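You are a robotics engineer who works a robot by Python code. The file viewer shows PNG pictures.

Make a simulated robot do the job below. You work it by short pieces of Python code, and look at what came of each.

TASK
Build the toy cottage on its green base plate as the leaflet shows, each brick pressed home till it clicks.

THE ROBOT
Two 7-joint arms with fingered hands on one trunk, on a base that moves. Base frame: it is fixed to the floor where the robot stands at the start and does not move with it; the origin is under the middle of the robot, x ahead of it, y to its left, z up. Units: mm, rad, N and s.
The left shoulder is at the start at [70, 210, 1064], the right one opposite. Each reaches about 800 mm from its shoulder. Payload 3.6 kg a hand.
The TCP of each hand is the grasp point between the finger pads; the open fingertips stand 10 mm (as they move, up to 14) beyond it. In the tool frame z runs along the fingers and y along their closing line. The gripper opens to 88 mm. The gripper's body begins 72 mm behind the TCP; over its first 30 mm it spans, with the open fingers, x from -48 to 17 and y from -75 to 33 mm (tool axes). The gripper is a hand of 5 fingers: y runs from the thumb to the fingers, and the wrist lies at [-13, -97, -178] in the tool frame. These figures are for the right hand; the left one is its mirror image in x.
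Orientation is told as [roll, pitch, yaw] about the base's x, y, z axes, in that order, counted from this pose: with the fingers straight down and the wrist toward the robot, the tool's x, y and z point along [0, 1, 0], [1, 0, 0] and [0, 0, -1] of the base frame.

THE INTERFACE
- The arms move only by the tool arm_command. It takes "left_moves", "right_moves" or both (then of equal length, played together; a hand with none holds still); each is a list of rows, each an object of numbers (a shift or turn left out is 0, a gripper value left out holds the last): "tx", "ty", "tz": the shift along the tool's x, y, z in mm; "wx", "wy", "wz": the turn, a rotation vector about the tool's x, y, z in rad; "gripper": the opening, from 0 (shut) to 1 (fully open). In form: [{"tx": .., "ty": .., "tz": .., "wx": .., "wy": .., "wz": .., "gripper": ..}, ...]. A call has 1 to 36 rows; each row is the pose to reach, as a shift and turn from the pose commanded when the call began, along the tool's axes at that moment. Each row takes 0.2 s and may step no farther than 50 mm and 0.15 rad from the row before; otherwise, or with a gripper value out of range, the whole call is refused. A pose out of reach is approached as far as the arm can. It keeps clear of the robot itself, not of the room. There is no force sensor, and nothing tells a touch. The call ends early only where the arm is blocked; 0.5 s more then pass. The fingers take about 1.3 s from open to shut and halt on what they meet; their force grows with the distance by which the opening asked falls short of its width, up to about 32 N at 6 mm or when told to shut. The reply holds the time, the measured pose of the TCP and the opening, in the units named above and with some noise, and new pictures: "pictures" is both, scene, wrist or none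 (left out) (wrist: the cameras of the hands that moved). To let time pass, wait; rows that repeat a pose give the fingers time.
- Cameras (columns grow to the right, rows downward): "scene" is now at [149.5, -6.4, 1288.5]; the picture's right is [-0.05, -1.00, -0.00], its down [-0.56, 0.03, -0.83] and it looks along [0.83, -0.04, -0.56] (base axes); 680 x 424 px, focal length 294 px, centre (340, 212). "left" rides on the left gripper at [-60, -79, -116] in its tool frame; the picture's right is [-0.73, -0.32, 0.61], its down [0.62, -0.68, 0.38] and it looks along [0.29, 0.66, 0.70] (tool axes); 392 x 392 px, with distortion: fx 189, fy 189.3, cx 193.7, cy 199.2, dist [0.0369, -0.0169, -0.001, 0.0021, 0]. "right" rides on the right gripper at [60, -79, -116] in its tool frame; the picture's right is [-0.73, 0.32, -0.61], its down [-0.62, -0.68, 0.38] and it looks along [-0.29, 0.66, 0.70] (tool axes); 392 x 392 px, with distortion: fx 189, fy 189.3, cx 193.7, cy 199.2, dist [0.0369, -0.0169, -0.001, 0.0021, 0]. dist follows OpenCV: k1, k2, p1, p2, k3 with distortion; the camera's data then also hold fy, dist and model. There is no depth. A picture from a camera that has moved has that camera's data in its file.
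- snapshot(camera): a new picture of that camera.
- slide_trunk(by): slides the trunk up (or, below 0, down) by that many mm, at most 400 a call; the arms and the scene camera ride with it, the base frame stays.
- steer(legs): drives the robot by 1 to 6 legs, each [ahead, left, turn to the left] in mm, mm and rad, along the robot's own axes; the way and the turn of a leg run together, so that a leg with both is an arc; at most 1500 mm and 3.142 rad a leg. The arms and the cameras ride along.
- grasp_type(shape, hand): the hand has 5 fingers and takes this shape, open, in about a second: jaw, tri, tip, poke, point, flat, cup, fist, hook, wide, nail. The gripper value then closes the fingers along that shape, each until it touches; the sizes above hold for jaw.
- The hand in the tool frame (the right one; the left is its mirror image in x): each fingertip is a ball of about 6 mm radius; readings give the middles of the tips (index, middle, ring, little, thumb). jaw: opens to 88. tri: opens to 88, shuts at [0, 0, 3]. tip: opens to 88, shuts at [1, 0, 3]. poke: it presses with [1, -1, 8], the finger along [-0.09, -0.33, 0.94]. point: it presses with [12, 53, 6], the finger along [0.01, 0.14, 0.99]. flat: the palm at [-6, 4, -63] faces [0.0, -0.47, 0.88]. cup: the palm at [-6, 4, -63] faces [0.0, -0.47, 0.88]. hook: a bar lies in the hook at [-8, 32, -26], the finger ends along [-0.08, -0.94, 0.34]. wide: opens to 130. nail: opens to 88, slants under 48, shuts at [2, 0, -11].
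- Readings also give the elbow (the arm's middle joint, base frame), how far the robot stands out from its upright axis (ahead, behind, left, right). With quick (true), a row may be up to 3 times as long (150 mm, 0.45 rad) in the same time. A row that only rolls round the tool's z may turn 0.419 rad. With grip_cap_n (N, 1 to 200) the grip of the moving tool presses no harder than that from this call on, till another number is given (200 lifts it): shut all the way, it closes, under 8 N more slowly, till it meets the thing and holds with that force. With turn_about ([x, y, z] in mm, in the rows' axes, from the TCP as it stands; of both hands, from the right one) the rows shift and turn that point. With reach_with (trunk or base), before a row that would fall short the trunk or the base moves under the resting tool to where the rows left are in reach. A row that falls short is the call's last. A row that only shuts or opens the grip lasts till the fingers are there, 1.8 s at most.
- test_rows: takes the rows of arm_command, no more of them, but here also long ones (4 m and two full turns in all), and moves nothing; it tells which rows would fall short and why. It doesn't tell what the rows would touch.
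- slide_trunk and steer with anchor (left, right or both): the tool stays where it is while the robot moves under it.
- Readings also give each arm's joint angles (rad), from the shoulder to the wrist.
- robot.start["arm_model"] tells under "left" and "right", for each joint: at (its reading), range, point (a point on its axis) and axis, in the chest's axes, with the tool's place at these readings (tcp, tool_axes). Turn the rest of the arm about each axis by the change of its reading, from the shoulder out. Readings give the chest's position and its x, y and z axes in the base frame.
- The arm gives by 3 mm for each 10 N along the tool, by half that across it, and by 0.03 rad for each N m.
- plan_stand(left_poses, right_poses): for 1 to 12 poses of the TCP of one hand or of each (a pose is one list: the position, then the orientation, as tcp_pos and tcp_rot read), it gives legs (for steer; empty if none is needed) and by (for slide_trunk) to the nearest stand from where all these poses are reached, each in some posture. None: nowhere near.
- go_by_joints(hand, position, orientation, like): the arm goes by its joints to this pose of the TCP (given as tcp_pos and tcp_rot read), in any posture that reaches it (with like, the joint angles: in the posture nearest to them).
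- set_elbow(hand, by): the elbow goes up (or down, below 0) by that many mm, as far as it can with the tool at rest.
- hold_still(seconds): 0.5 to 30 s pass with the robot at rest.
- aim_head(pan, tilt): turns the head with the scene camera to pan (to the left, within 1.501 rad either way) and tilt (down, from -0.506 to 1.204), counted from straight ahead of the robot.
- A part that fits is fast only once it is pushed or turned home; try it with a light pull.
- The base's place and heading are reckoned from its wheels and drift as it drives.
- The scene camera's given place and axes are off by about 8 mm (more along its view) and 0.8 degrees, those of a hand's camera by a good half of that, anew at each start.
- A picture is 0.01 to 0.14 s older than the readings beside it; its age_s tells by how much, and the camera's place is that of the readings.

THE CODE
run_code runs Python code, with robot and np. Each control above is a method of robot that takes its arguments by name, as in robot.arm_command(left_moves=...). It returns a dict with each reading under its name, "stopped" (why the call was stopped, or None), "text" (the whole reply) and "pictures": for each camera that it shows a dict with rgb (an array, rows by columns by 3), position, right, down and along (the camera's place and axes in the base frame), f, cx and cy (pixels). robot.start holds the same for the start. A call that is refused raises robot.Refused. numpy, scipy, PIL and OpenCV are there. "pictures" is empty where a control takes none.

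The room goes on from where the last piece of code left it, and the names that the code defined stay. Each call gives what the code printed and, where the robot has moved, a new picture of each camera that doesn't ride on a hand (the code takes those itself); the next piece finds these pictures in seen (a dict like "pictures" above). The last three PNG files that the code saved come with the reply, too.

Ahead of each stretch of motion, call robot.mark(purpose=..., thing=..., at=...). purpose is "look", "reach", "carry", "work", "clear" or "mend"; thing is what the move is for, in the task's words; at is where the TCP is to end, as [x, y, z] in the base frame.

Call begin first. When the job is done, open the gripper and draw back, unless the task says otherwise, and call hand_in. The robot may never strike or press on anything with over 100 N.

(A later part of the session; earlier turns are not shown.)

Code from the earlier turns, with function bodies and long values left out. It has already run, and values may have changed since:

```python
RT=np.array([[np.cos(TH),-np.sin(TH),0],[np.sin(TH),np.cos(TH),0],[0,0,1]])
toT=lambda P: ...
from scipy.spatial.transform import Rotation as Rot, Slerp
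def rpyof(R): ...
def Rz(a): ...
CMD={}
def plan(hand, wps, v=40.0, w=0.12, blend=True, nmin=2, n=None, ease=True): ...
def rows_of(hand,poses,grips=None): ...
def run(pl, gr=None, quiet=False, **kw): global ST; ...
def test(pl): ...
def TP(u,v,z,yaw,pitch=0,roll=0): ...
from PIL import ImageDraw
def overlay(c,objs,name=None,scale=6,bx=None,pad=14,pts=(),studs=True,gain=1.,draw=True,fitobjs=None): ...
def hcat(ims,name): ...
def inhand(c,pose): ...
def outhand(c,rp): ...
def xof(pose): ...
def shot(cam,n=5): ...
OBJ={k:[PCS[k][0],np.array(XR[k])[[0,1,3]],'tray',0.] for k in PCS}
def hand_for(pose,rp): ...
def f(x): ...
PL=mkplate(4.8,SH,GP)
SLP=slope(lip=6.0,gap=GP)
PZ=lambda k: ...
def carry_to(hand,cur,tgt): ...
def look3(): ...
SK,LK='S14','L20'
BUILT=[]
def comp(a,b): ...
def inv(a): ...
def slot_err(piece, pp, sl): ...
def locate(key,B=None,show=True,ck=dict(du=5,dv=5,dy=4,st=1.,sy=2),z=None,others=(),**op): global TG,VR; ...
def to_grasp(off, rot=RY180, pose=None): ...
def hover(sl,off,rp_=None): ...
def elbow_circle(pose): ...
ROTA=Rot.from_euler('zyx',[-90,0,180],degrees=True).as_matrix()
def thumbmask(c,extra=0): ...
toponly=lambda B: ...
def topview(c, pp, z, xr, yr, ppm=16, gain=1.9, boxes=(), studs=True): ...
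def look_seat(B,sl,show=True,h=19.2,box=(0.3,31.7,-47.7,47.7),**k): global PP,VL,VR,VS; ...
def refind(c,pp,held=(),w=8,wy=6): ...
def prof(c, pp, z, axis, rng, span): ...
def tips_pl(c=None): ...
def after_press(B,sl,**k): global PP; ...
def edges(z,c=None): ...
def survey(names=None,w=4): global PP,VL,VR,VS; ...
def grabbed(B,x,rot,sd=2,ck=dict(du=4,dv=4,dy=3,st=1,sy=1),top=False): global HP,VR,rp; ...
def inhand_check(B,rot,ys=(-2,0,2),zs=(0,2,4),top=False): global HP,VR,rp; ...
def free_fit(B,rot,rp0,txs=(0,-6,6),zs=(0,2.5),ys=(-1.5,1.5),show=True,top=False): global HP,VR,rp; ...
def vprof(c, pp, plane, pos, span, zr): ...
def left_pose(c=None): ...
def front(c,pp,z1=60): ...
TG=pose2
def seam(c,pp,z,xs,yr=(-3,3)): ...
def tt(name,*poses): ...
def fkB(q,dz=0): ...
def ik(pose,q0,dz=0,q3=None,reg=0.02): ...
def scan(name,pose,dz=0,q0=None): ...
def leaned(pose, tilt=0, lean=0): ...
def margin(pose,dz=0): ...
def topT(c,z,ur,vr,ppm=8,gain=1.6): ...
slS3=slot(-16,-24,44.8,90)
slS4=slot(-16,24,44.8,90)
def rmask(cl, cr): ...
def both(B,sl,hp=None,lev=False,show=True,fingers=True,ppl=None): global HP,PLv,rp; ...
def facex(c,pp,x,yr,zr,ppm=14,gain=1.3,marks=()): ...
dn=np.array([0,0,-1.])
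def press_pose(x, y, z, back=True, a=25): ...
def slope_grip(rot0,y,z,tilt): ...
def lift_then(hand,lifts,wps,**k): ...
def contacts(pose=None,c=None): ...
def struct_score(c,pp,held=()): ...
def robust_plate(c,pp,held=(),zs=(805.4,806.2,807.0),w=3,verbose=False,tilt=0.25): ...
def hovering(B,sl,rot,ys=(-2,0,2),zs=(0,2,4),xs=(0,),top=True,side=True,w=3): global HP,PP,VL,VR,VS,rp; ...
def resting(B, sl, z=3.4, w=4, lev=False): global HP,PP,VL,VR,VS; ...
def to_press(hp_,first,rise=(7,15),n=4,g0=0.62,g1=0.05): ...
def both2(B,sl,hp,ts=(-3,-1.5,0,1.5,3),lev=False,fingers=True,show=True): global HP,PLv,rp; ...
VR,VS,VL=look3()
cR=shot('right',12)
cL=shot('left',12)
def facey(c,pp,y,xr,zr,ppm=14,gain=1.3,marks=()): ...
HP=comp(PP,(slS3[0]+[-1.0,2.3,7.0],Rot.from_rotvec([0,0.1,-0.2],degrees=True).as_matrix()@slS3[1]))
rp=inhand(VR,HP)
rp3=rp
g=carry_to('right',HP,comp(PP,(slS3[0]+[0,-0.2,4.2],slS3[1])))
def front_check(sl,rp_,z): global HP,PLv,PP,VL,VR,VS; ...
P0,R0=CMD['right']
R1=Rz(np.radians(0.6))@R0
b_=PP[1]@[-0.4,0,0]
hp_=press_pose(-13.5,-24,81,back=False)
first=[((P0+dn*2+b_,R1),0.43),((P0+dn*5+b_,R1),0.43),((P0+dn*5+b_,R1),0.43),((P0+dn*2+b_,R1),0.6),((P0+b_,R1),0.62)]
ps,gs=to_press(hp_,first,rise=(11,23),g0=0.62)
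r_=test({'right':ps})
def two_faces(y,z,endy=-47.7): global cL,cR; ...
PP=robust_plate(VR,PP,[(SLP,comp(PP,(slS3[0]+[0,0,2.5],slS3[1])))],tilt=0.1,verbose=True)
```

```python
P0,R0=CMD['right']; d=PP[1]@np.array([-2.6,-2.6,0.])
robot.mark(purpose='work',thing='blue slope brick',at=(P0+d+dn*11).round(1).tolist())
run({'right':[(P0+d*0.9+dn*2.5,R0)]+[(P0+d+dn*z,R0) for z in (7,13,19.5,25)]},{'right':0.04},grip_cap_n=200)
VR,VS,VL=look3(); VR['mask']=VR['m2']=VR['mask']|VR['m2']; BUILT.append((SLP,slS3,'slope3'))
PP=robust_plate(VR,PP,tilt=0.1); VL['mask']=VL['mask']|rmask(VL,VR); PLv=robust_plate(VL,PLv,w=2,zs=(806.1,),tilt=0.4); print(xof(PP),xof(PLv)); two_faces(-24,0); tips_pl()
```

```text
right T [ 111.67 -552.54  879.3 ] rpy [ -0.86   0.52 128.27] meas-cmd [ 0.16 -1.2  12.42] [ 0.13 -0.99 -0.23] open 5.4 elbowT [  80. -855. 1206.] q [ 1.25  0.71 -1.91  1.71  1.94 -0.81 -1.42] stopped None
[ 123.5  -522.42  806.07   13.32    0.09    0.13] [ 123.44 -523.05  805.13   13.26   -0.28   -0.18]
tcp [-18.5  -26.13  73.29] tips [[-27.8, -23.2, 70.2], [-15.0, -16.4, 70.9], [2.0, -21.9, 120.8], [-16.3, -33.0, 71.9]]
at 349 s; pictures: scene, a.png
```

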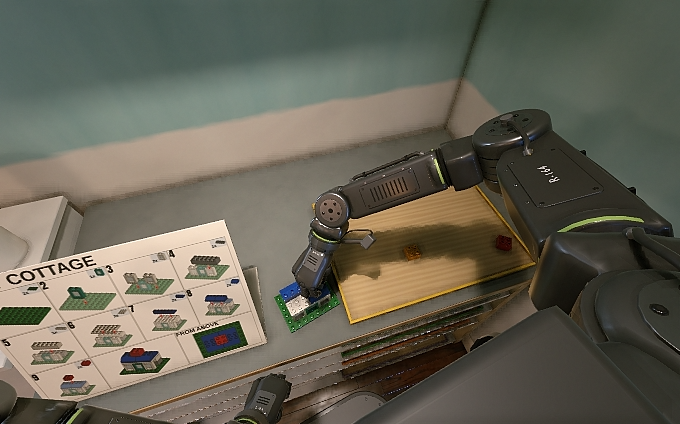

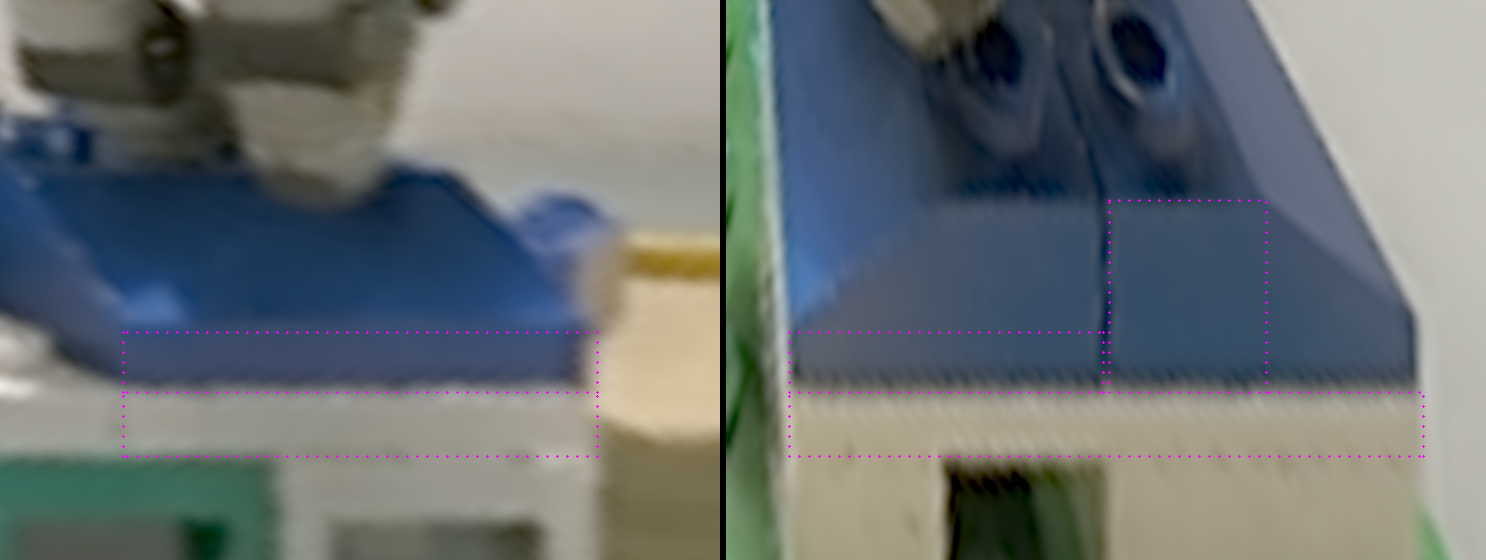

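```python
GO,GR=slope_grip(ROTA,1.2,11.9,7)
B,p3=PZ('s3'); g=hand_for(p3,(GO,GR)); print(toT(g[0]),np.degrees(rpyof(RT.T@g[1])))
hv=(g[0]+[0,0,26],g[1]); P0,R0=CMD['right']
pl=lift_then('right',(13,29),[(P0+[0,0,42]+RT@[6,-6,0],Rz(np.radians(-8))@R0),TP(235,-645,900,45,pitch=3),(hv[0]+[0,0,14]+RT@[-6,3,0],Rz(np.radians(6))@hv[1]),hv],v=40,w=0.14); n=len(pl['right']); print(n)
elbow_circle(g)
r_=robot.test_rows(right_moves=rows_of('right',pl['right']+[g])); print(r_['text'])
for p in pl['right'][::3]: print(toT(p[0]).round(),toT(p[0]+p[1]@[60,-79,-116]).round(),toT(p[0]+p[1]@[-13,-97,-178]).round())
```

```text
[ 341.6  -689.27  821.  ] [ -0.     7.   -37.01]
24
wrist [ 274. -655. 1009.] d 540 r 132 min v -811
every row is in reach
right fingertips at the last pose, as now bent (base frame): [[1091.0, -403.0, 818.0], [1092.0, -417.0, 819.0], [1087.0, -432.0, 869.0], [1088.0, -442.0, 874.0], [1078.0, -411.0, 820.0]]
[ 112. -551.  880.] [ 114. -651.  996.] [ 182. -619. 1058.]
[ 125. -562.  907.] [ 106. -659. 1024.] [ 179. -643. 1086.]
[ 161. -590.  906.] [ 105. -669. 1024.] [ 180. -683. 1085.]
[ 198. -617.  903.] [ 116. -666. 1022.] [ 179. -707. 1084.]
[ 234. -643.  899.] [ 140. -653. 1019.] [ 182. -715. 1082.]
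[ 266. -658.  888.] [ 179. -629. 1010.] [ 193. -702. 1072.]
[ 297. -670.  876.] [ 232. -610. 1000.] [ 217. -683. 1062.]
[ 328. -683.  863.] [ 296. -602.  988.] [ 254. -663. 1051.]
at 349 s; pictures: scene
```

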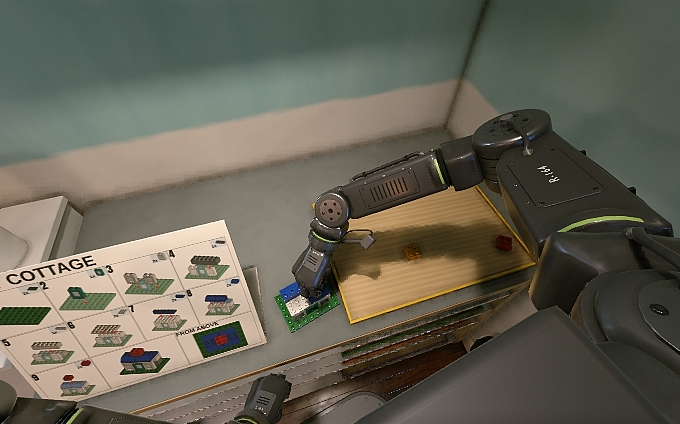

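```python
robot.mark(purpose='reach',thing='blue slope brick',at=g[0].round(1).tolist())
run(pl,{'right':[0.04,0.04]+list(np.clip(np.linspace(0.05,1.0,n-2),0,0.68))})
x=locate('s3',ck=dict(du=7,dv=7,dy=8,st=1.,sy=2)); print(np.array(VR['tips'])[[0,1,4]])
im=topT(VR,x[2],(310,410),(-750,-650),ppm=7); D=ImageDraw.Draw(im)
for mx,my in ((36,8.2),(36,-5.8)):
    t=toT(TG[0]+TG[1]@[mx,my,0]); cx_,cy_=(-650-t[1])*7,(410-t[0])*7; D.ellipse([cx_-42,cy_-42,cx_+42,cy_+42],outline=(255,0,0))
cL=shot('left',10); cL['key']=LK; PLv=robust_plate(cL,PLv,w=2,zs=(806.1,),tilt=0.4); print(xof(PLv))
hcat([im,facex(cL,PLv,-31.7,(-56,56),(20,84),ppm=8,gain=1.8,marks=[(-47.7,-0.3,44.8,50.8)])],'b.png')
```

```text
right T [ 341.16 -692.06  848.  ] rpy [  0.69   6.99 -36.91] meas-cmd [-0.44 -2.79  1.  ] [ 0.54 -0.42  0.02] open 59.8 elbowT [  69. -833. 1162.] q [ 1.05  0.63 -1.56  1.25  0.67 -1.16  1.71] stopped None
edges n/median/inl [(205, 0.2, 0.83)]
s3 found [ 340.13 -689.65  806.56  -36.53] sd [0.05 0.15 0.27 0.15] arm [-1.04 -2.76  1.2 ]
in tool [ 1.49  3.81 41.7 ] rot [-89.57   0.7  173.02]
[[  7.4  34.5   3.9]
 [ -6.9  35.8   3.2]
 [ -1.1 -37.1   1.8]]
[ 124.22 -524.56  807.58   13.48   -0.09   -0.39]
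at 354 s; pictures: scene, a.png, b.png
```

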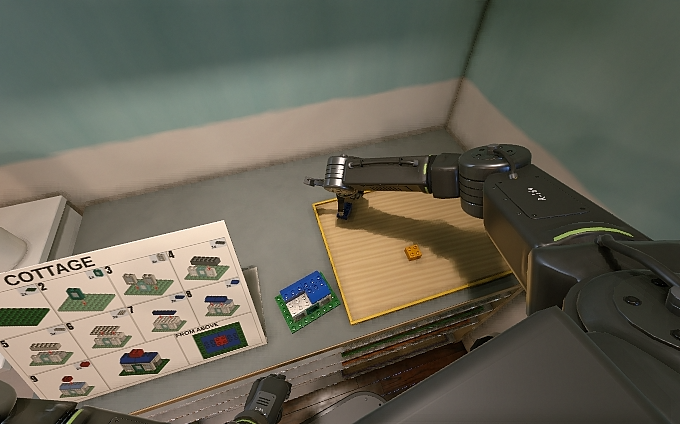

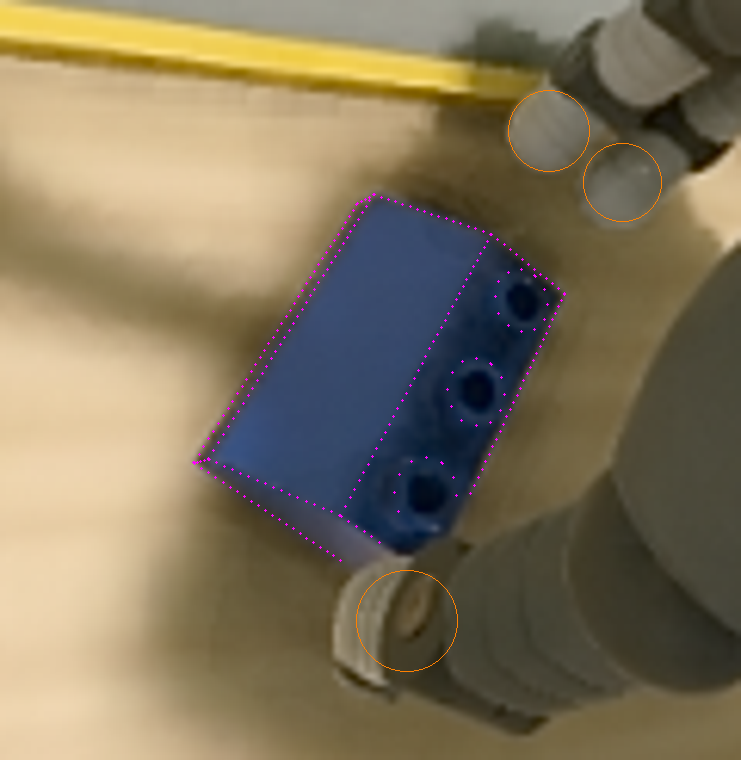

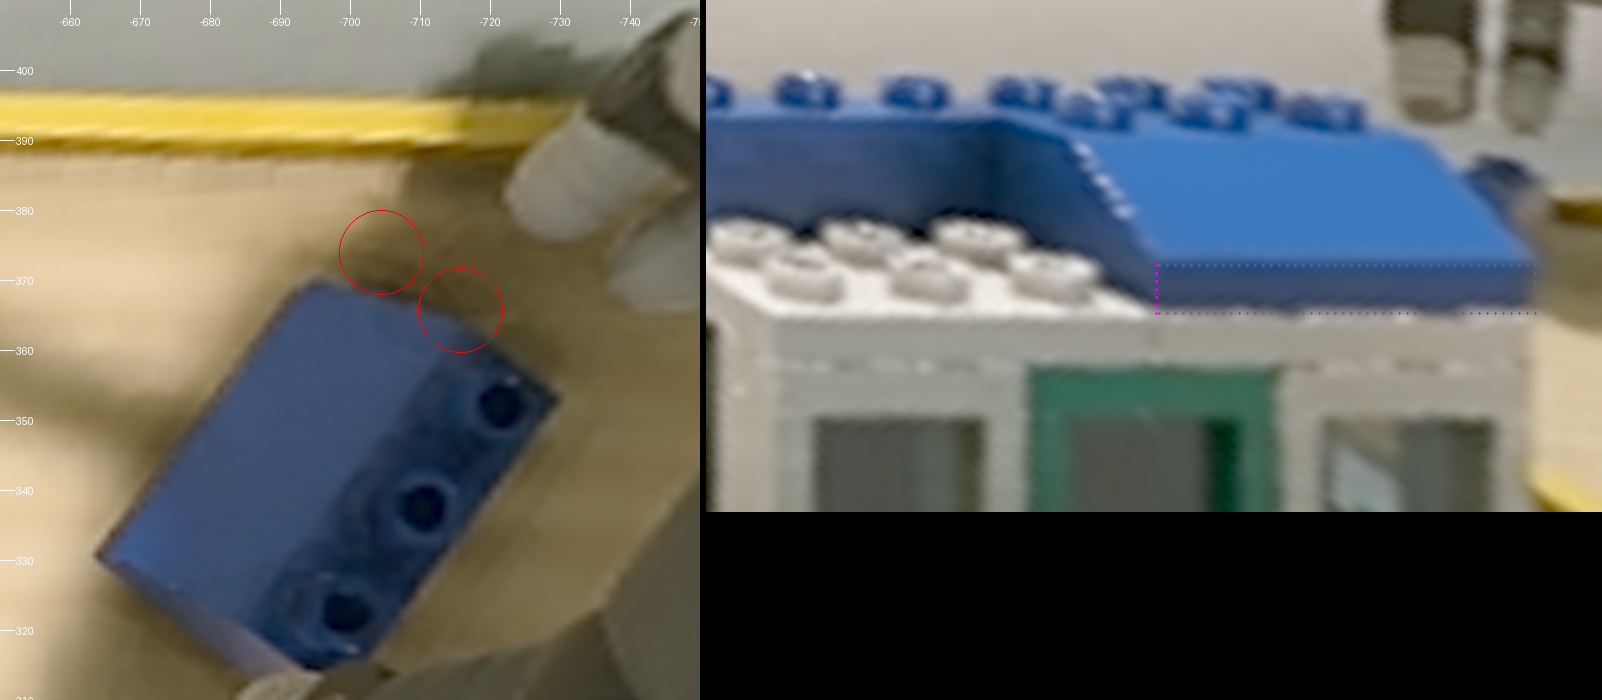

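```python
OBJ['s3'][1][:]=x[[0,1,3]]
g=to_grasp(GO,GR); print(toT(g[0]))
run({'right':plan('right',[(g[0]+[0,0,10],g[1]),g],n=4)},{'right':0.68})
x=locate('s3'); contacts()
```

```text
[ 342.35 -685.87  820.07]
right T [ 340.59 -687.76  820.1 ] rpy [ -0.23   6.82 -37.02] meas-cmd [-1.77 -1.89  0.03] [ 0.26 -0.44 -0.41] open 59.8 elbowT [  74. -816. 1150.] q [ 1.03  0.57 -1.6   1.15  0.67 -1.11  1.71] stopped None
edges n/median/inl [(119, 0.25, 0.75)]
s3 found [ 340.54 -689.57  806.    -37.  ] sd [0.07 0.21 0.34 0.19] arm [-1.77 -2.02  0.48]
in tool [-1.18  2.66 14.79] rot [-90.13  -0.34 173.21]
tips in piece [[32.9, 8.7, 7.0], [34.3, -5.6, 7.6], [-37.9, 0.1, 17.6]]
at 355 s; pictures: scene, a.png
```

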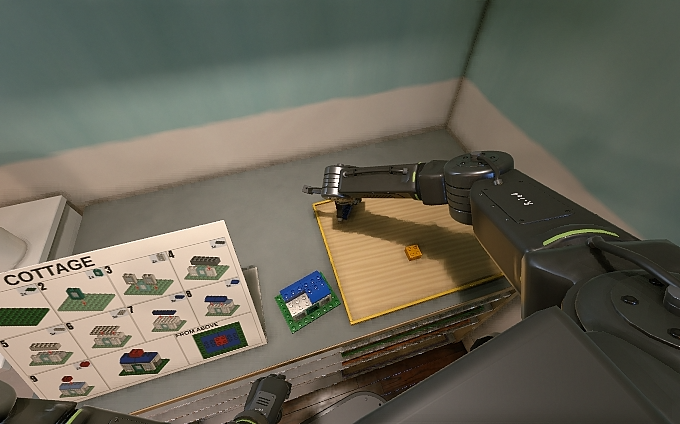

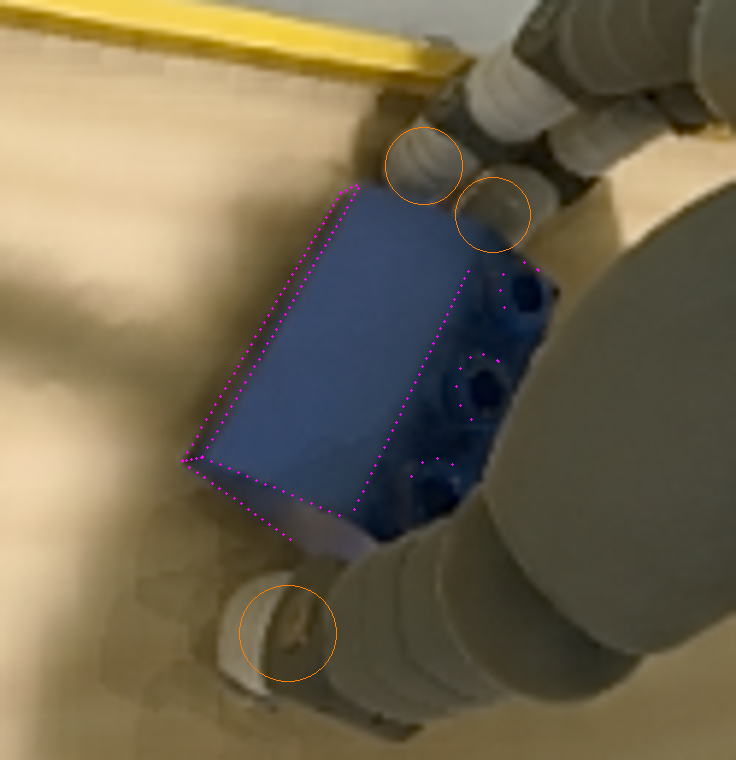

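```python
P0,R0=CMD['right']; g=(P0+[0,0,-0.2]+R0@[0,1.5,0],R0)
run({'right':[g]*5},{'right':[0.63,0.585,0.535,0.48,0.43]},grip_cap_n=9)
grabbed(SLP,x,GR); contacts(HP)
```

```text
right T [ 342.44 -688.57  820.5 ] rpy [ -0.23   6.82 -37.02] meas-cmd [-1.11 -1.81  0.81] [ 0.26 -0.44 -0.41] open 43.4 elbowT [  73. -812. 1150.] q [ 1.03  0.56 -1.6   1.14  0.67 -1.1   1.71] stopped None
edges n/median/inl [(88, 0.33, 0.84)]
[ 340.78 -690.38  805.53  -37.15]
edges n/median/inl [(87, 0.28, 0.91)]
in-hand change [ 0.1  -0.35 -0.17] [1.34 0.86 0.33]
in hand [-1.46  1.33 14.57] [1.5  1.07 0.6 ] world [ 340.48 -689.88  805.74  -37.58    1.35    0.8 ] [[8.1, 29.0, 2.3], [-6.0, 27.6, 2.9], [0.3, -27.3, 3.3]]
tips in piece [[28.6, 10.1, 9.4], [27.3, -4.0, 9.2], [-27.4, 1.7, 13.9]]
at 358 s; pictures: scene, a.png
```

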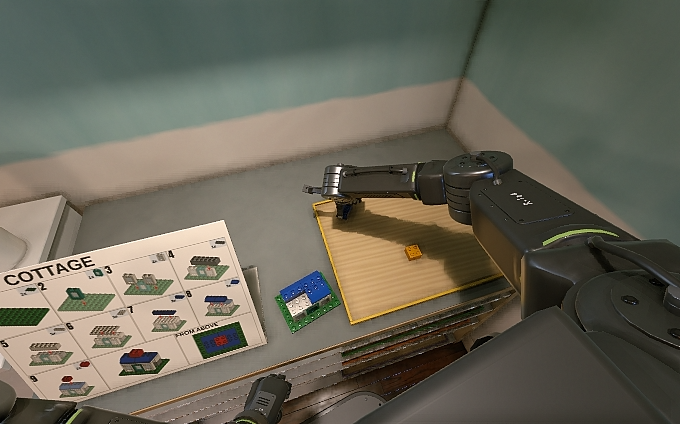

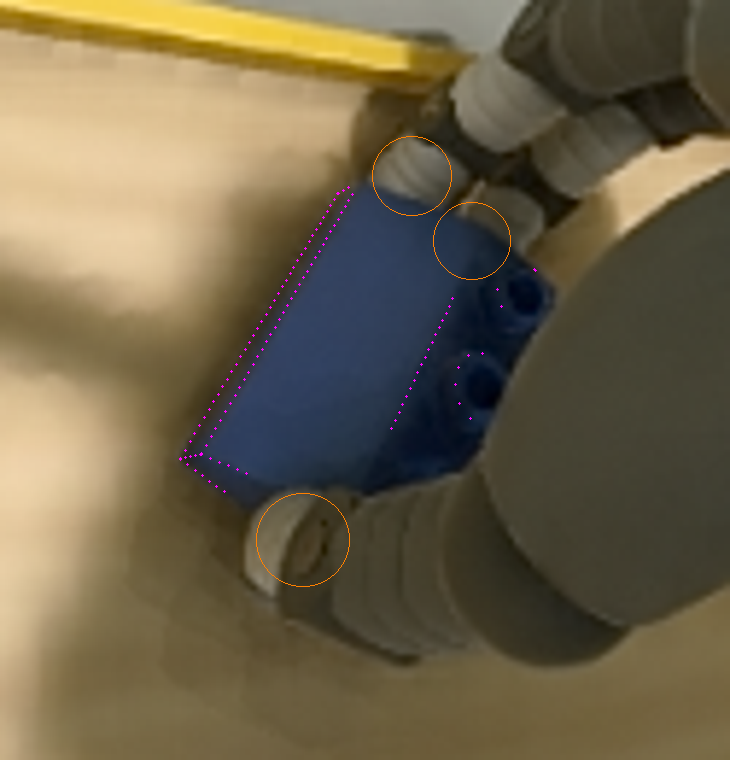

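```python
rp=(np.array([-1.3,1.2,14.5]),GR); rp4=rp
P0,R0=CMD['right']; off=np.array([0.8,2.0,-0.5])@RT.T
h=hover(slS4,(-3,2.5,17)); h=(h[0]+off,h[1]); h2=(h[0]+[0,0,22]+PP[1]@[-2,-4,0],h[1]); print(toT(h[0]),np.degrees(rpyof(RT.T@h[1])))
mid=TP(190,-610,910,55,pitch=7)
pl={'right':plan('right',[(P0+[0,0,36]+RT@[-6,0,0],Rz(np.radians(5))@R0),mid,h2,h],v=34,w=0.135)}; print(len(pl['right']),[comp(inv(PP),p)[0].round().tolist() for p in pl['right'][-7:]])
r_=test(pl)
if 'every row is in reach' in r_['text']:
    robot.mark(purpose='carry',thing='blue slope brick',at=hover(slS4,(0,0,12.5))[0].round(1).tolist())
    run(pl); front_check(slS4,rp4,17); contacts(HP)
```

```text
[  98.46 -498.9   882.  ] [  0.09   6.87 103.33]
21 [[27.0, -67.0, 103.0], [17.0, -47.0, 102.0], [7.0, -28.0, 101.0], [-3.0, -9.0, 100.0], [-13.0, 10.0, 98.0], [-20.0, 26.0, 89.0], [-19.0, 29.0, 76.0]]
every row is in reach
right fingertips at the last pose, as now bent (base frame): [[749.0, -433.0, 875.0], [758.0, -421.0, 876.0], [789.0, -425.0, 932.0], [793.0, -417.0, 937.0], [800.0, -457.0, 882.0]]
right T [  97.81 -500.9   878.8 ] rpy [ -0.57   6.53 103.24] meas-cmd [-0.65 -2.   -3.2 ] [ 0.48 -0.56 -0.02] open 43.0 elbowT [ 101. -820. 1223.] q [ 1.36  0.59 -2.08  1.89  1.36 -0.54 -0.36] stopped None
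plate [ 124.23 -525.03  806.38   13.53   -0.09   -0.17] by in-hand pose [-2.4   2.84 14.26] [ 0.54 -0.52 -0.33]
    [-2.88  2.7  15.31 -0.57 -0.24 -1.49] [3.32 4.13]
    [-2.89  2.69 15.32 -0.54 -0.23 -1.47] [3.31 4.1 ]
    [-2.88  2.69 15.32 -0.54 -0.26 -1.49] [3.29 4.11]
BOTH shift [-2.88  2.7  15.31] turn [-0.57 -0.24 -1.49] left plate [ 124.1  -524.37  807.6    13.58    0.04   -0.22] in hand [-0.83  0.93 13.48]
tcp [-19.83  27.29  73.59] tips [[-27.7, 55.9, 68.0], [-13.6, 54.4, 67.7], [0.5, 30.1, 128.5], [-22.0, -0.2, 73.3]]
tips in piece [[28.9, 9.5, 8.2], [27.7, -4.6, 7.8], [-27.1, 2.4, 12.9]]
at 362 s; pictures: scene, a.png
```

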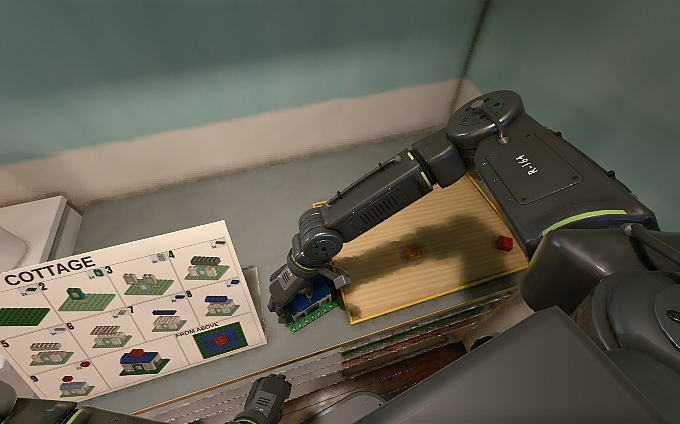

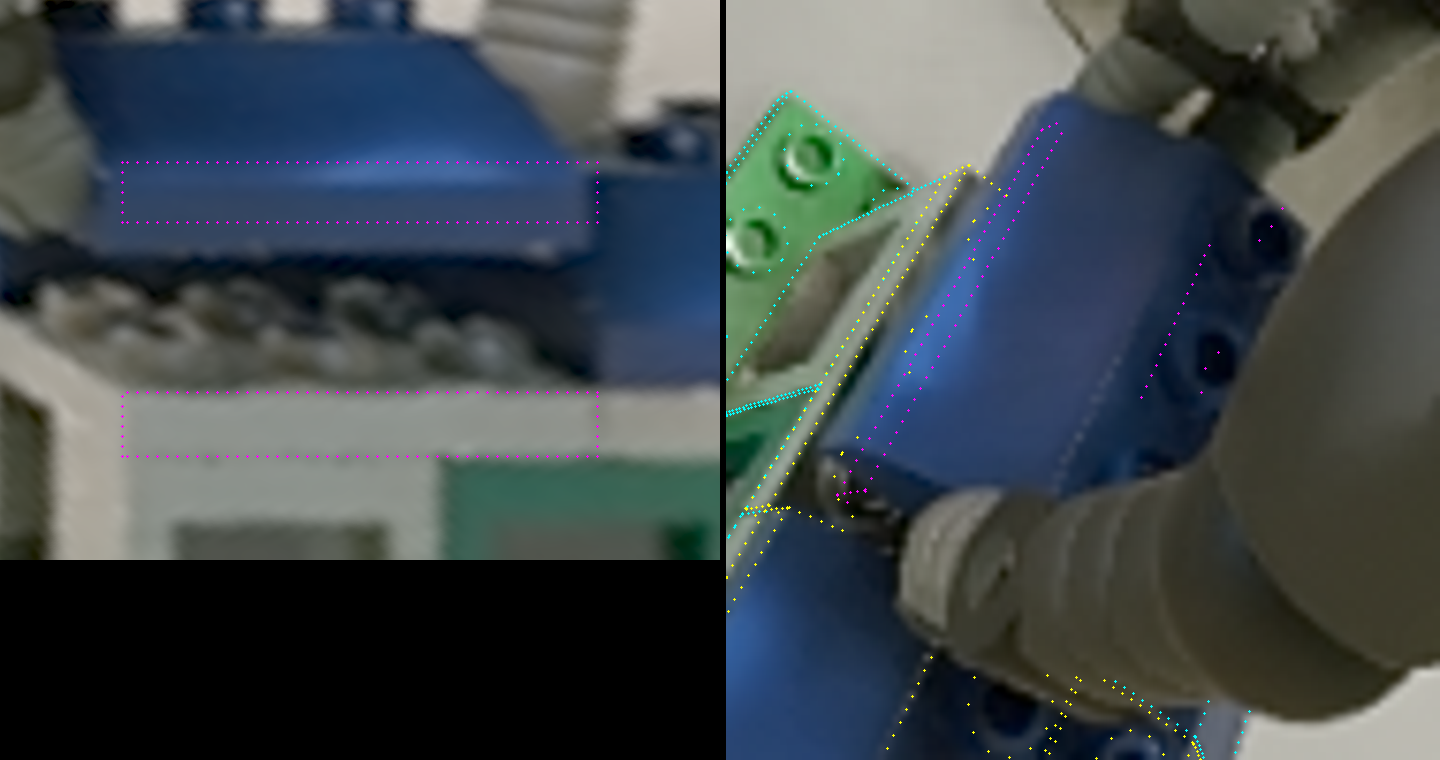

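```python
HP=comp(PP,(slS4[0]+[-2.75,2.75,15.0],Rot.from_rotvec([-0.2,-0.3,-1.3],degrees=True).as_matrix()@slS4[1])); rp4=inhand(VR,HP); print(rp4[0])
g=carry_to('right',HP,comp(PP,(slS4[0]+[-0.3,0.3,13.6],slS4[1])))
run({'right':plan('right',[g],n=2)})
front_check(slS4,rp4,13.6); contacts(HP)
```

```text
[-0.96  1.02 13.78]
right T [ 100.06 -503.75  880.2 ] rpy [ -0.06   6.25 104.27] meas-cmd [-1.36 -2.99 -0.43] [ 0.52 -0.33 -0.35] open 43.0 elbowT [  98. -822. 1224.] q [ 1.36  0.59 -2.08  1.86  1.44 -0.54 -0.45] stopped None
plate [ 123.91 -524.15  805.69   13.59   -0.03    0.  ] by in-hand pose [-0.31  1.52 15.35] [ 0.05  0.21 -0.17]
    [-0.22  1.62 15.56 -0.26 -0.35 -0.13] [3.29 4.33]
    [-0.22  1.63 15.55 -0.28 -0.32 -0.14] [3.28 4.33]
    [-0.21  1.62 15.56 -0.24 -0.35 -0.15] [3.27 4.32]
BOTH shift [-0.22  1.62 15.56] turn [-0.26 -0.35 -0.13] left plate [ 123.3  -524.15  807.38   13.82    0.73    0.07] in hand [-1.04  1.1  13.55]
tcp [-17.27  25.98  73.96] tips [[-25.8, 54.4, 68.5], [-11.6, 53.2, 68.1], [3.5, 29.0, 128.7], [-18.9, -1.6, 73.5]]
tips in piece [[28.8, 9.6, 8.4], [27.5, -4.6, 7.8], [-27.2, 2.5, 13.1]]
at 363 s; pictures: scene, a.png
```

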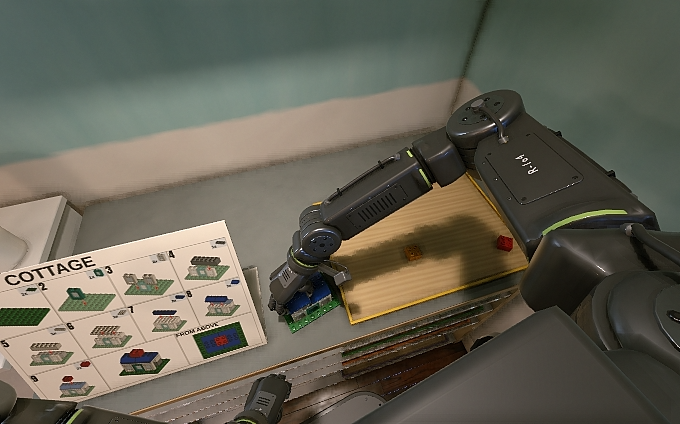

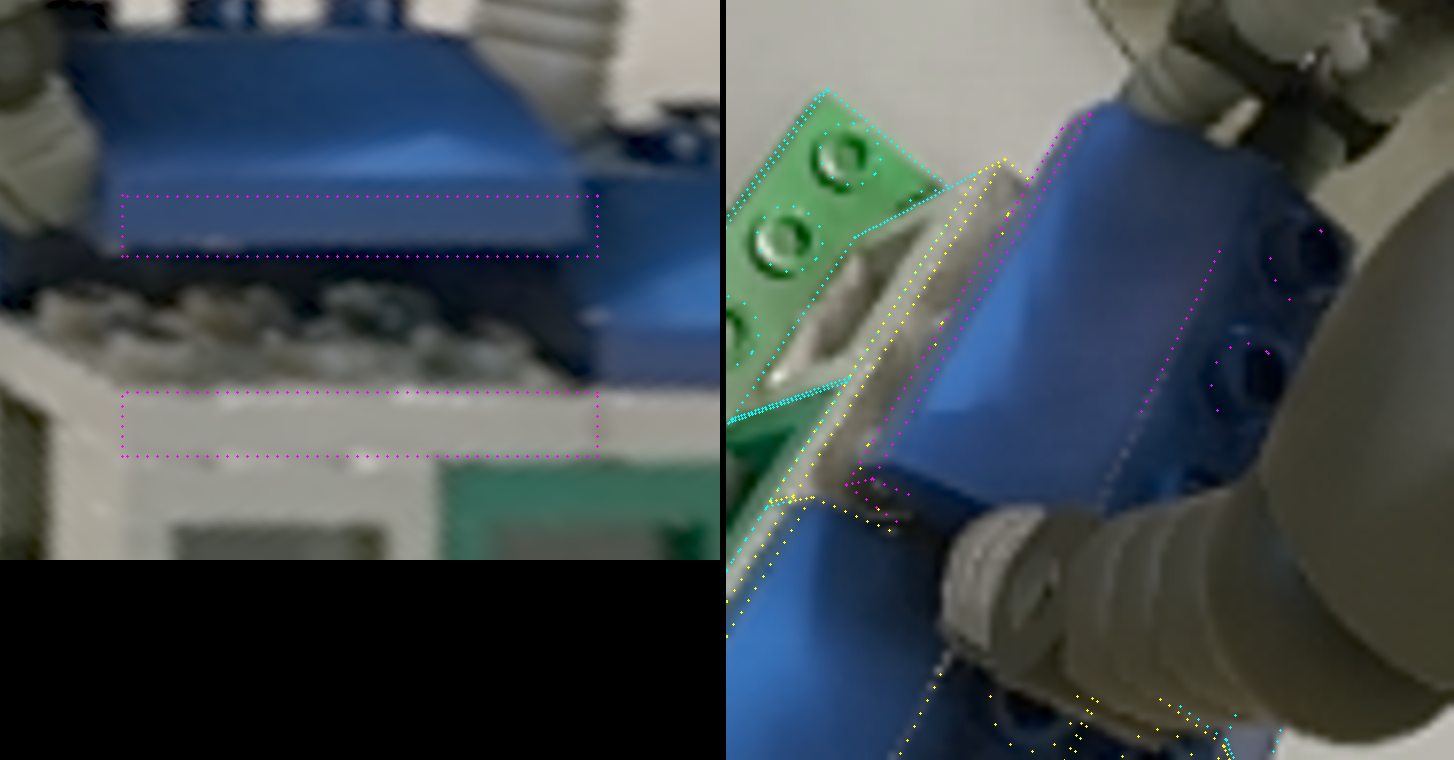

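```python
HP=comp(PP,(slS4[0]+[-0.25,1.55,15.4],Rot.from_rotvec([-0.1,-0.1,-0.15],degrees=True).as_matrix()@slS4[1])); rp4=inhand(VR,HP); print(rp4[0])
g=carry_to('right',HP,comp(PP,(slS4[0]+[-0.1,0.1,13.3],slS4[1])))
run({'right':[g]})
front_check(slS4,rp4,13.3); contacts(HP)
```

```text
[-1.02  1.04 13.72]
right T [ 101.2  -504.16  878.8 ] rpy [  0.06   6.42 104.84] meas-cmd [-0.73 -1.99  0.26] [ 0.25 -0.38  0.06] open 42.9 elbowT [  98. -822. 1224.] q [ 1.36  0.59 -2.08  1.85  1.45 -0.54 -0.48] stopped None
plate [ 124.33 -524.41  806.43   13.71   -0.06   -0.1 ] by in-hand pose [-0.75  0.18 13.67] [-0.07 -0.01  0.13]
    [-0.54  0.15 13.94 -0.47 -0.28  0.41] [3.38 4.26]
    [-0.52  0.16 13.93 -0.44 -0.29  0.4 ] [3.35 4.27]
    [-0.53  0.15 13.93 -0.47 -0.27  0.37] [3.35 4.26]
BOTH shift [-0.54  0.15 13.94] turn [-0.47 -0.28  0.41] left plate [ 124.82 -524.02  807.31   13.92    0.64    0.04] in hand [-1.22  0.98 13.46]
tcp [-17.75  24.59  72.22] tips [[-26.4, 53.0, 66.8], [-12.3, 51.8, 66.4], [3.1, 27.7, 126.9], [-19.2, -2.9, 71.8]]
tips in piece [[28.9, 9.6, 8.4], [27.6, -4.5, 7.8], [-27.2, 2.8, 12.8]]
at 364 s; pictures: scene, a.png
```

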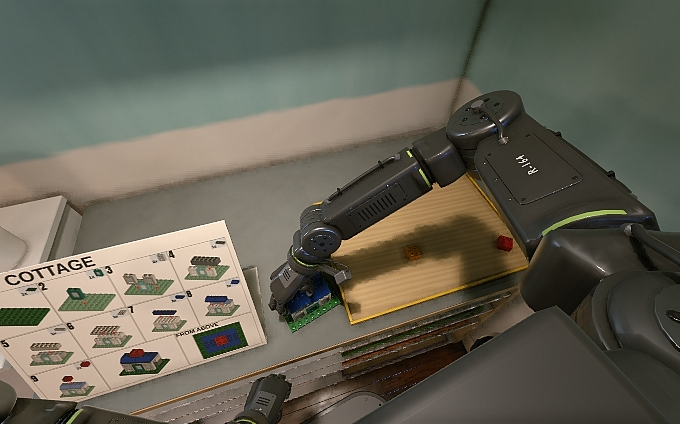

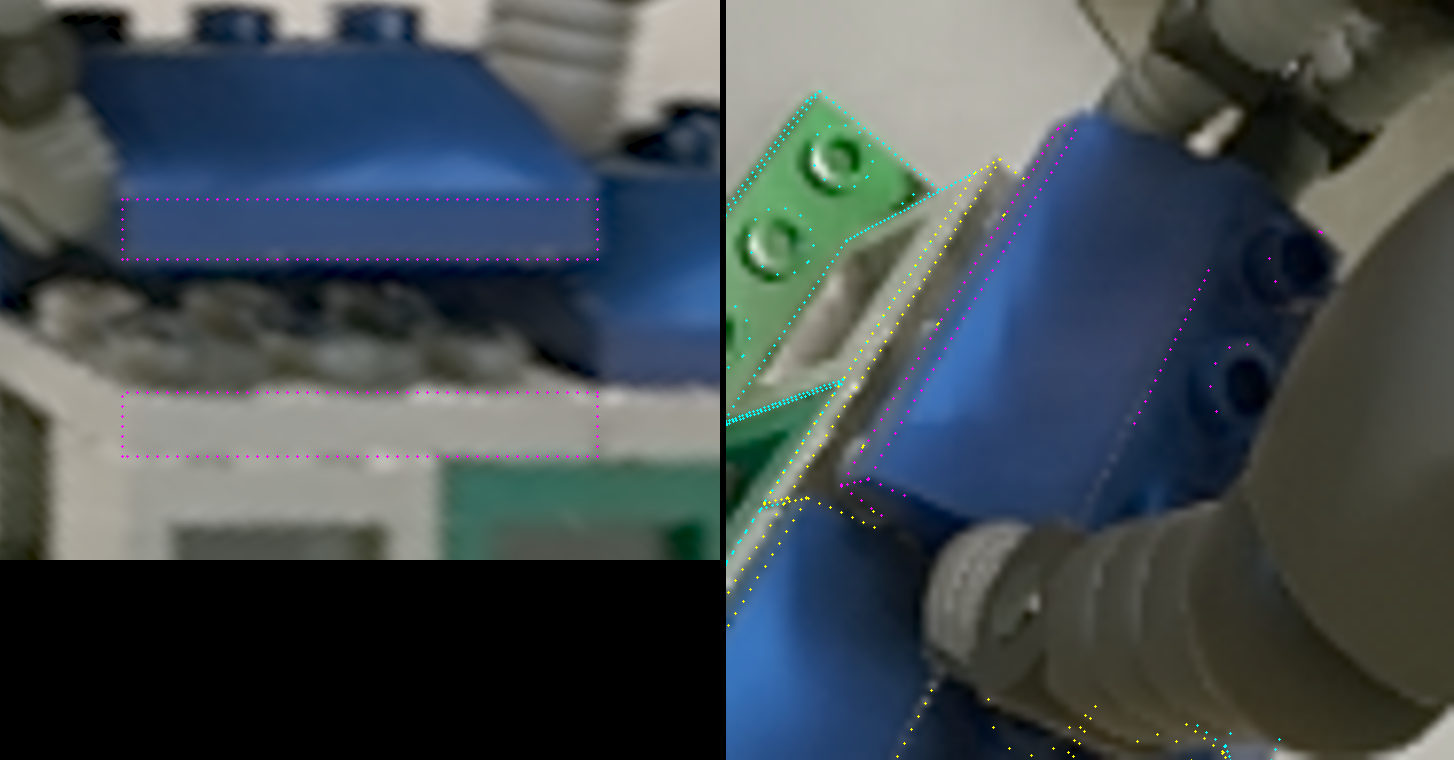

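```python
P0,R0=CMD['right']; offs=np.array([0.7,1.5,0.0])@RT.T; P1=P0+PP[1]@[0.5,0,0.4]
hp_=press_pose(-13.8,24,81,back=False)
robot.mark(purpose='work',thing='blue slope brick',at=hp_[0].round(1).tolist())
ps,gs=to_press(hp_,[((P1,R0),0.43),((P1,R0),0.43),((P1,R0),0.575)],rise=(5,14),g0=0.6); ps[3]=(P1+[0,0,5],R0); ps[4]=(P1+[0,0,14],R0)
print([(p-P0).round(1).tolist() for p,_ in ps],np.round(gs,2))
r_=test({'right':ps})
if 'every row is in reach' in r_['text']:
    run({'right':ps},{'right':gs},grip_cap_n=10)
    q=comp(PP,(slS4[0]+[0,0,3.5],slS4[1]))
    VR,VS,VL=look3(); VR['mask']=VR['m2']=VR['mask']|VR['m2']; PP=robust_plate(VR,PP,[(SLP,q)],tilt=0.1); q=comp(PP,(slS4[0]+[0,0,3.5],slS4[1])); print(xof(PP))
    xb=both2(SLP,slS4,q,ts=(-1,0,1),lev=True); tips_pl()
    facex(VL,PLv,-31.7,(-16,60),(28,84),ppm=12,gain=1.8,marks=[(0.3,47.7,38.4,44.8),(0.3,47.7,48.3,54.3)]).save('b.png')
```

```text
[[0.3, 0.4, 0.4], [0.3, 0.4, 0.4], [0.3, 0.4, 0.4], [0.3, 0.4, 5.4], [0.3, 0.4, 14.4], [0.6, -0.3, 16.0], [1.2, -0.6, 16.0], [1.8, -0.9, 14.0], [2.4, -1.2, 11.8]] [0.43 0.43 0.57 0.6  0.6  0.44 0.28 0.13 0.05]
every row is in reach
right fingertips at the last pose, as now bent (base frame): [[755.0, -447.0, 887.0], [758.0, -433.0, 887.0], [790.0, -423.0, 945.0], [792.0, -414.0, 949.0], [811.0, -448.0, 887.0]]
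right T [ 102.74 -507.17  889.8 ] rpy [ -0.74  -0.17 128.73] meas-cmd [-0.15 -2.48 -0.57] [ 0.6  -0.47  0.02] open 7.8 elbowT [  93. -824. 1205.] q [ 1.27  0.61 -1.91  1.72  1.91 -0.79 -1.29] stopped None
[ 124.97 -522.06  806.04   13.58   -0.25    0.09]
    [ 0.08 -0.6   4.28  0.03  0.02 -0.16] [4.26 2.73]
    [ 0.12 -0.47  4.17  0.02  0.03 -0.17] [4.28 2.72]
    [ 0.09 -0.36  4.02  0.01  0.03  0.01] [4.31 2.68]
BOTH shift [ 0.08 -0.6   4.28] turn [ 0.03  0.02 -0.16] left plate [ 125.74 -524.28  807.6    14.02   -0.05   -0.34] in hand [-2.05 -0.12 35.09]
tcp [-18.03  22.41  84.14] tips [[-28.5, 27.6, 81.0], [-15.1, 34.5, 80.8], [3.0, 25.2, 130.6], [-13.5, 12.4, 82.0]]
at 367 s; pictures: scene, a.png, b.png
```

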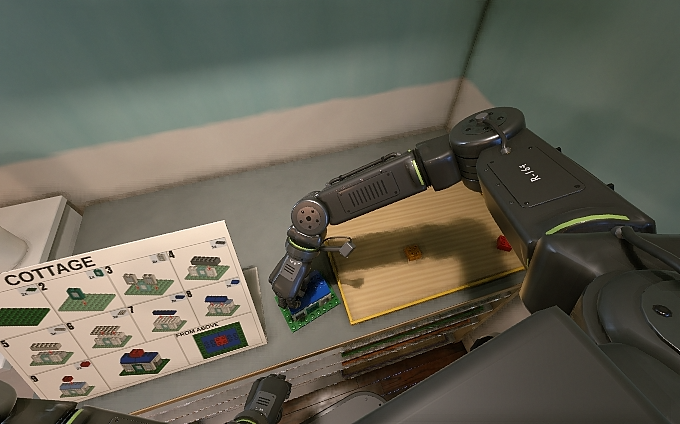

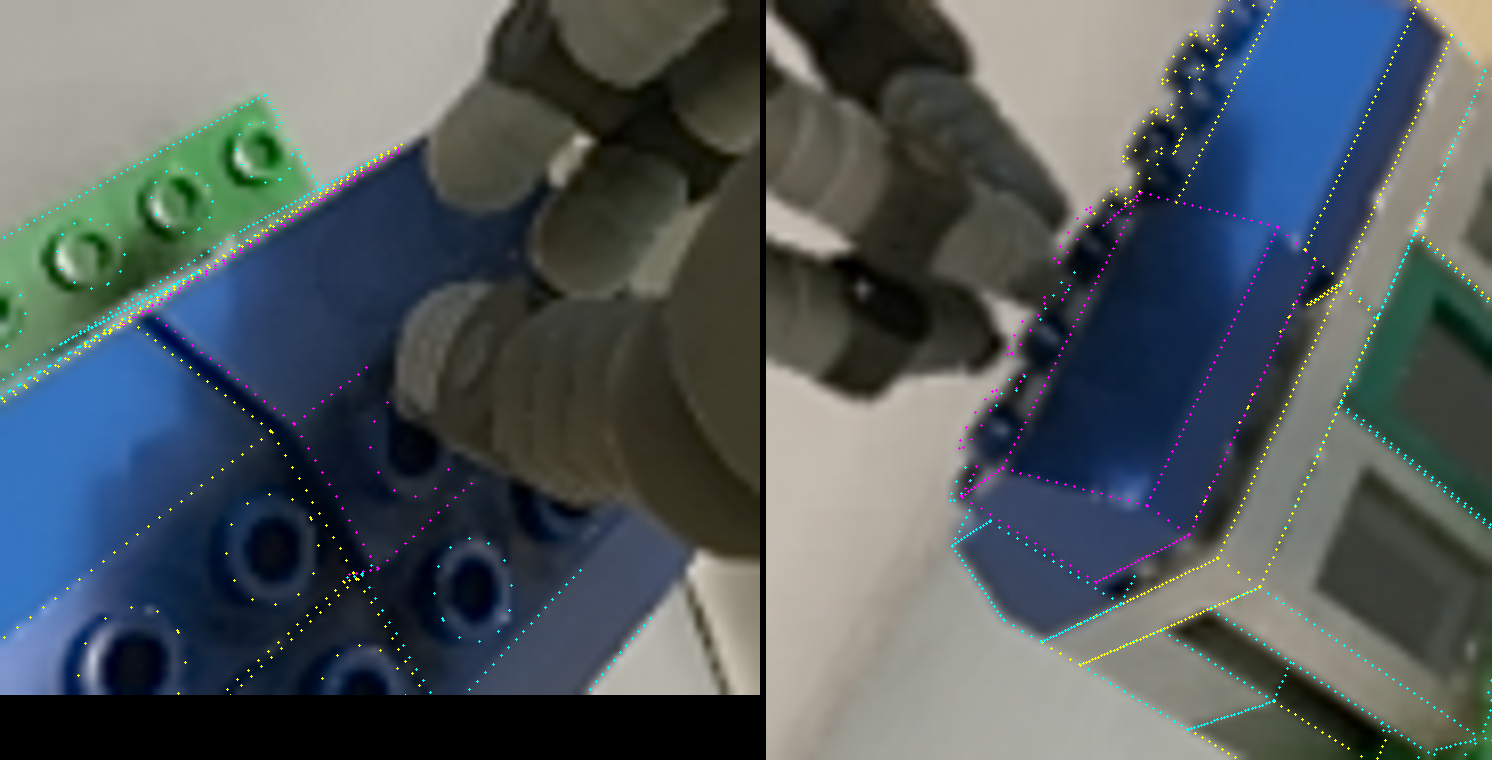

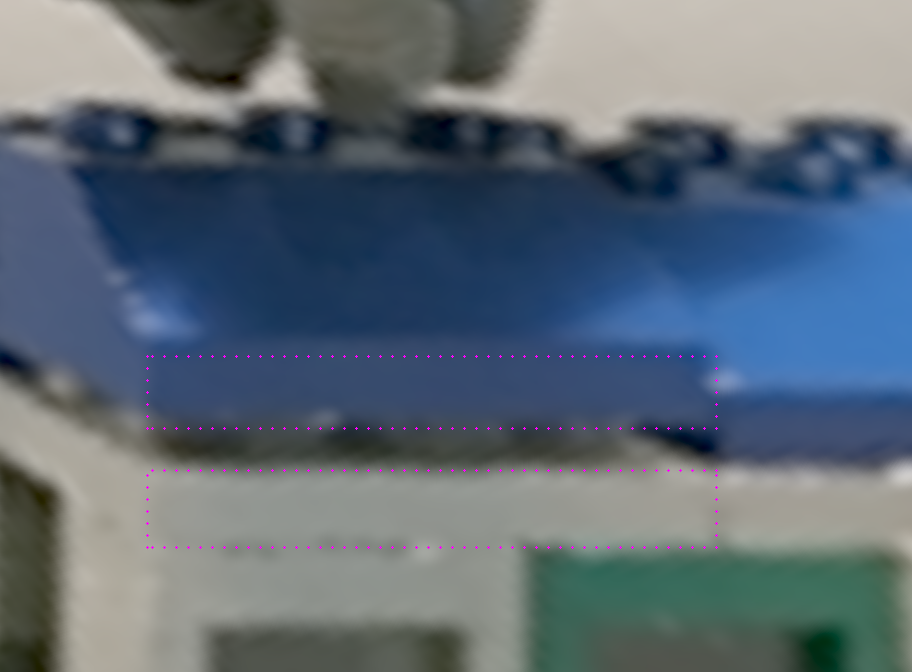

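```python
P0,R0=CMD['right']; d=PP[1]@np.array([1.0,0.4,0.])
robot.mark(purpose='work',thing='blue slope brick',at=(P0+d+dn*10).round(1).tolist())
run({'right':[(P0+d*0.9+dn*2.5,R0)]+[(P0+d+dn*z,R0) for z in (6,12,18.5,24)]},{'right':0.04},grip_cap_n=200)
VR,VS,VL=look3(); VR['mask']=VR['m2']=VR['mask']|VR['m2']; BUILT.append((SLP,slS4,'slope4'))
PP=robust_plate(VR,PP,tilt=0.1); VL['mask']=VL['mask']|rmask(VL,VR); PLv=robust_plate(VL,PLv,w=2,zs=(806.1,),tilt=0.4); print(xof(PP),xof(PLv)); tips_pl()
cR=shot('right',10); cL=shot('left',10); cL['key']=LK
hcat([facex(cL,PLv,-31.7,(-24,70),(28,84),ppm=10,gain=1.8),topview(cR,PP,64,(-36,36),(-26,30),ppm=10,gain=2.0,studs=False)],'a.png')
```

```text
right T [ 102.13 -505.06  878.3 ] rpy [ -1.15   0.   128.73] meas-cmd [-1.63 -1.   11.93] [ 0.72 -0.89  0.02] open 5.5 elbowT [  94. -819. 1199.] q [ 1.25  0.58 -1.92  1.68  1.92 -0.77 -1.32] stopped None
[ 125.18 -523.36  806.06   13.62   -0.26   -0.1 ] [ 125.09 -523.92  806.53   13.93    0.17   -0.09]
tcp [-18.19  23.42  72.89] tips [[-29.7, 26.9, 70.4], [-14.8, 32.7, 70.3], [2.5, 26.3, 119.5], [-16.9, 18.2, 71.1]]
at 369 s; pictures: scene, a.png
```

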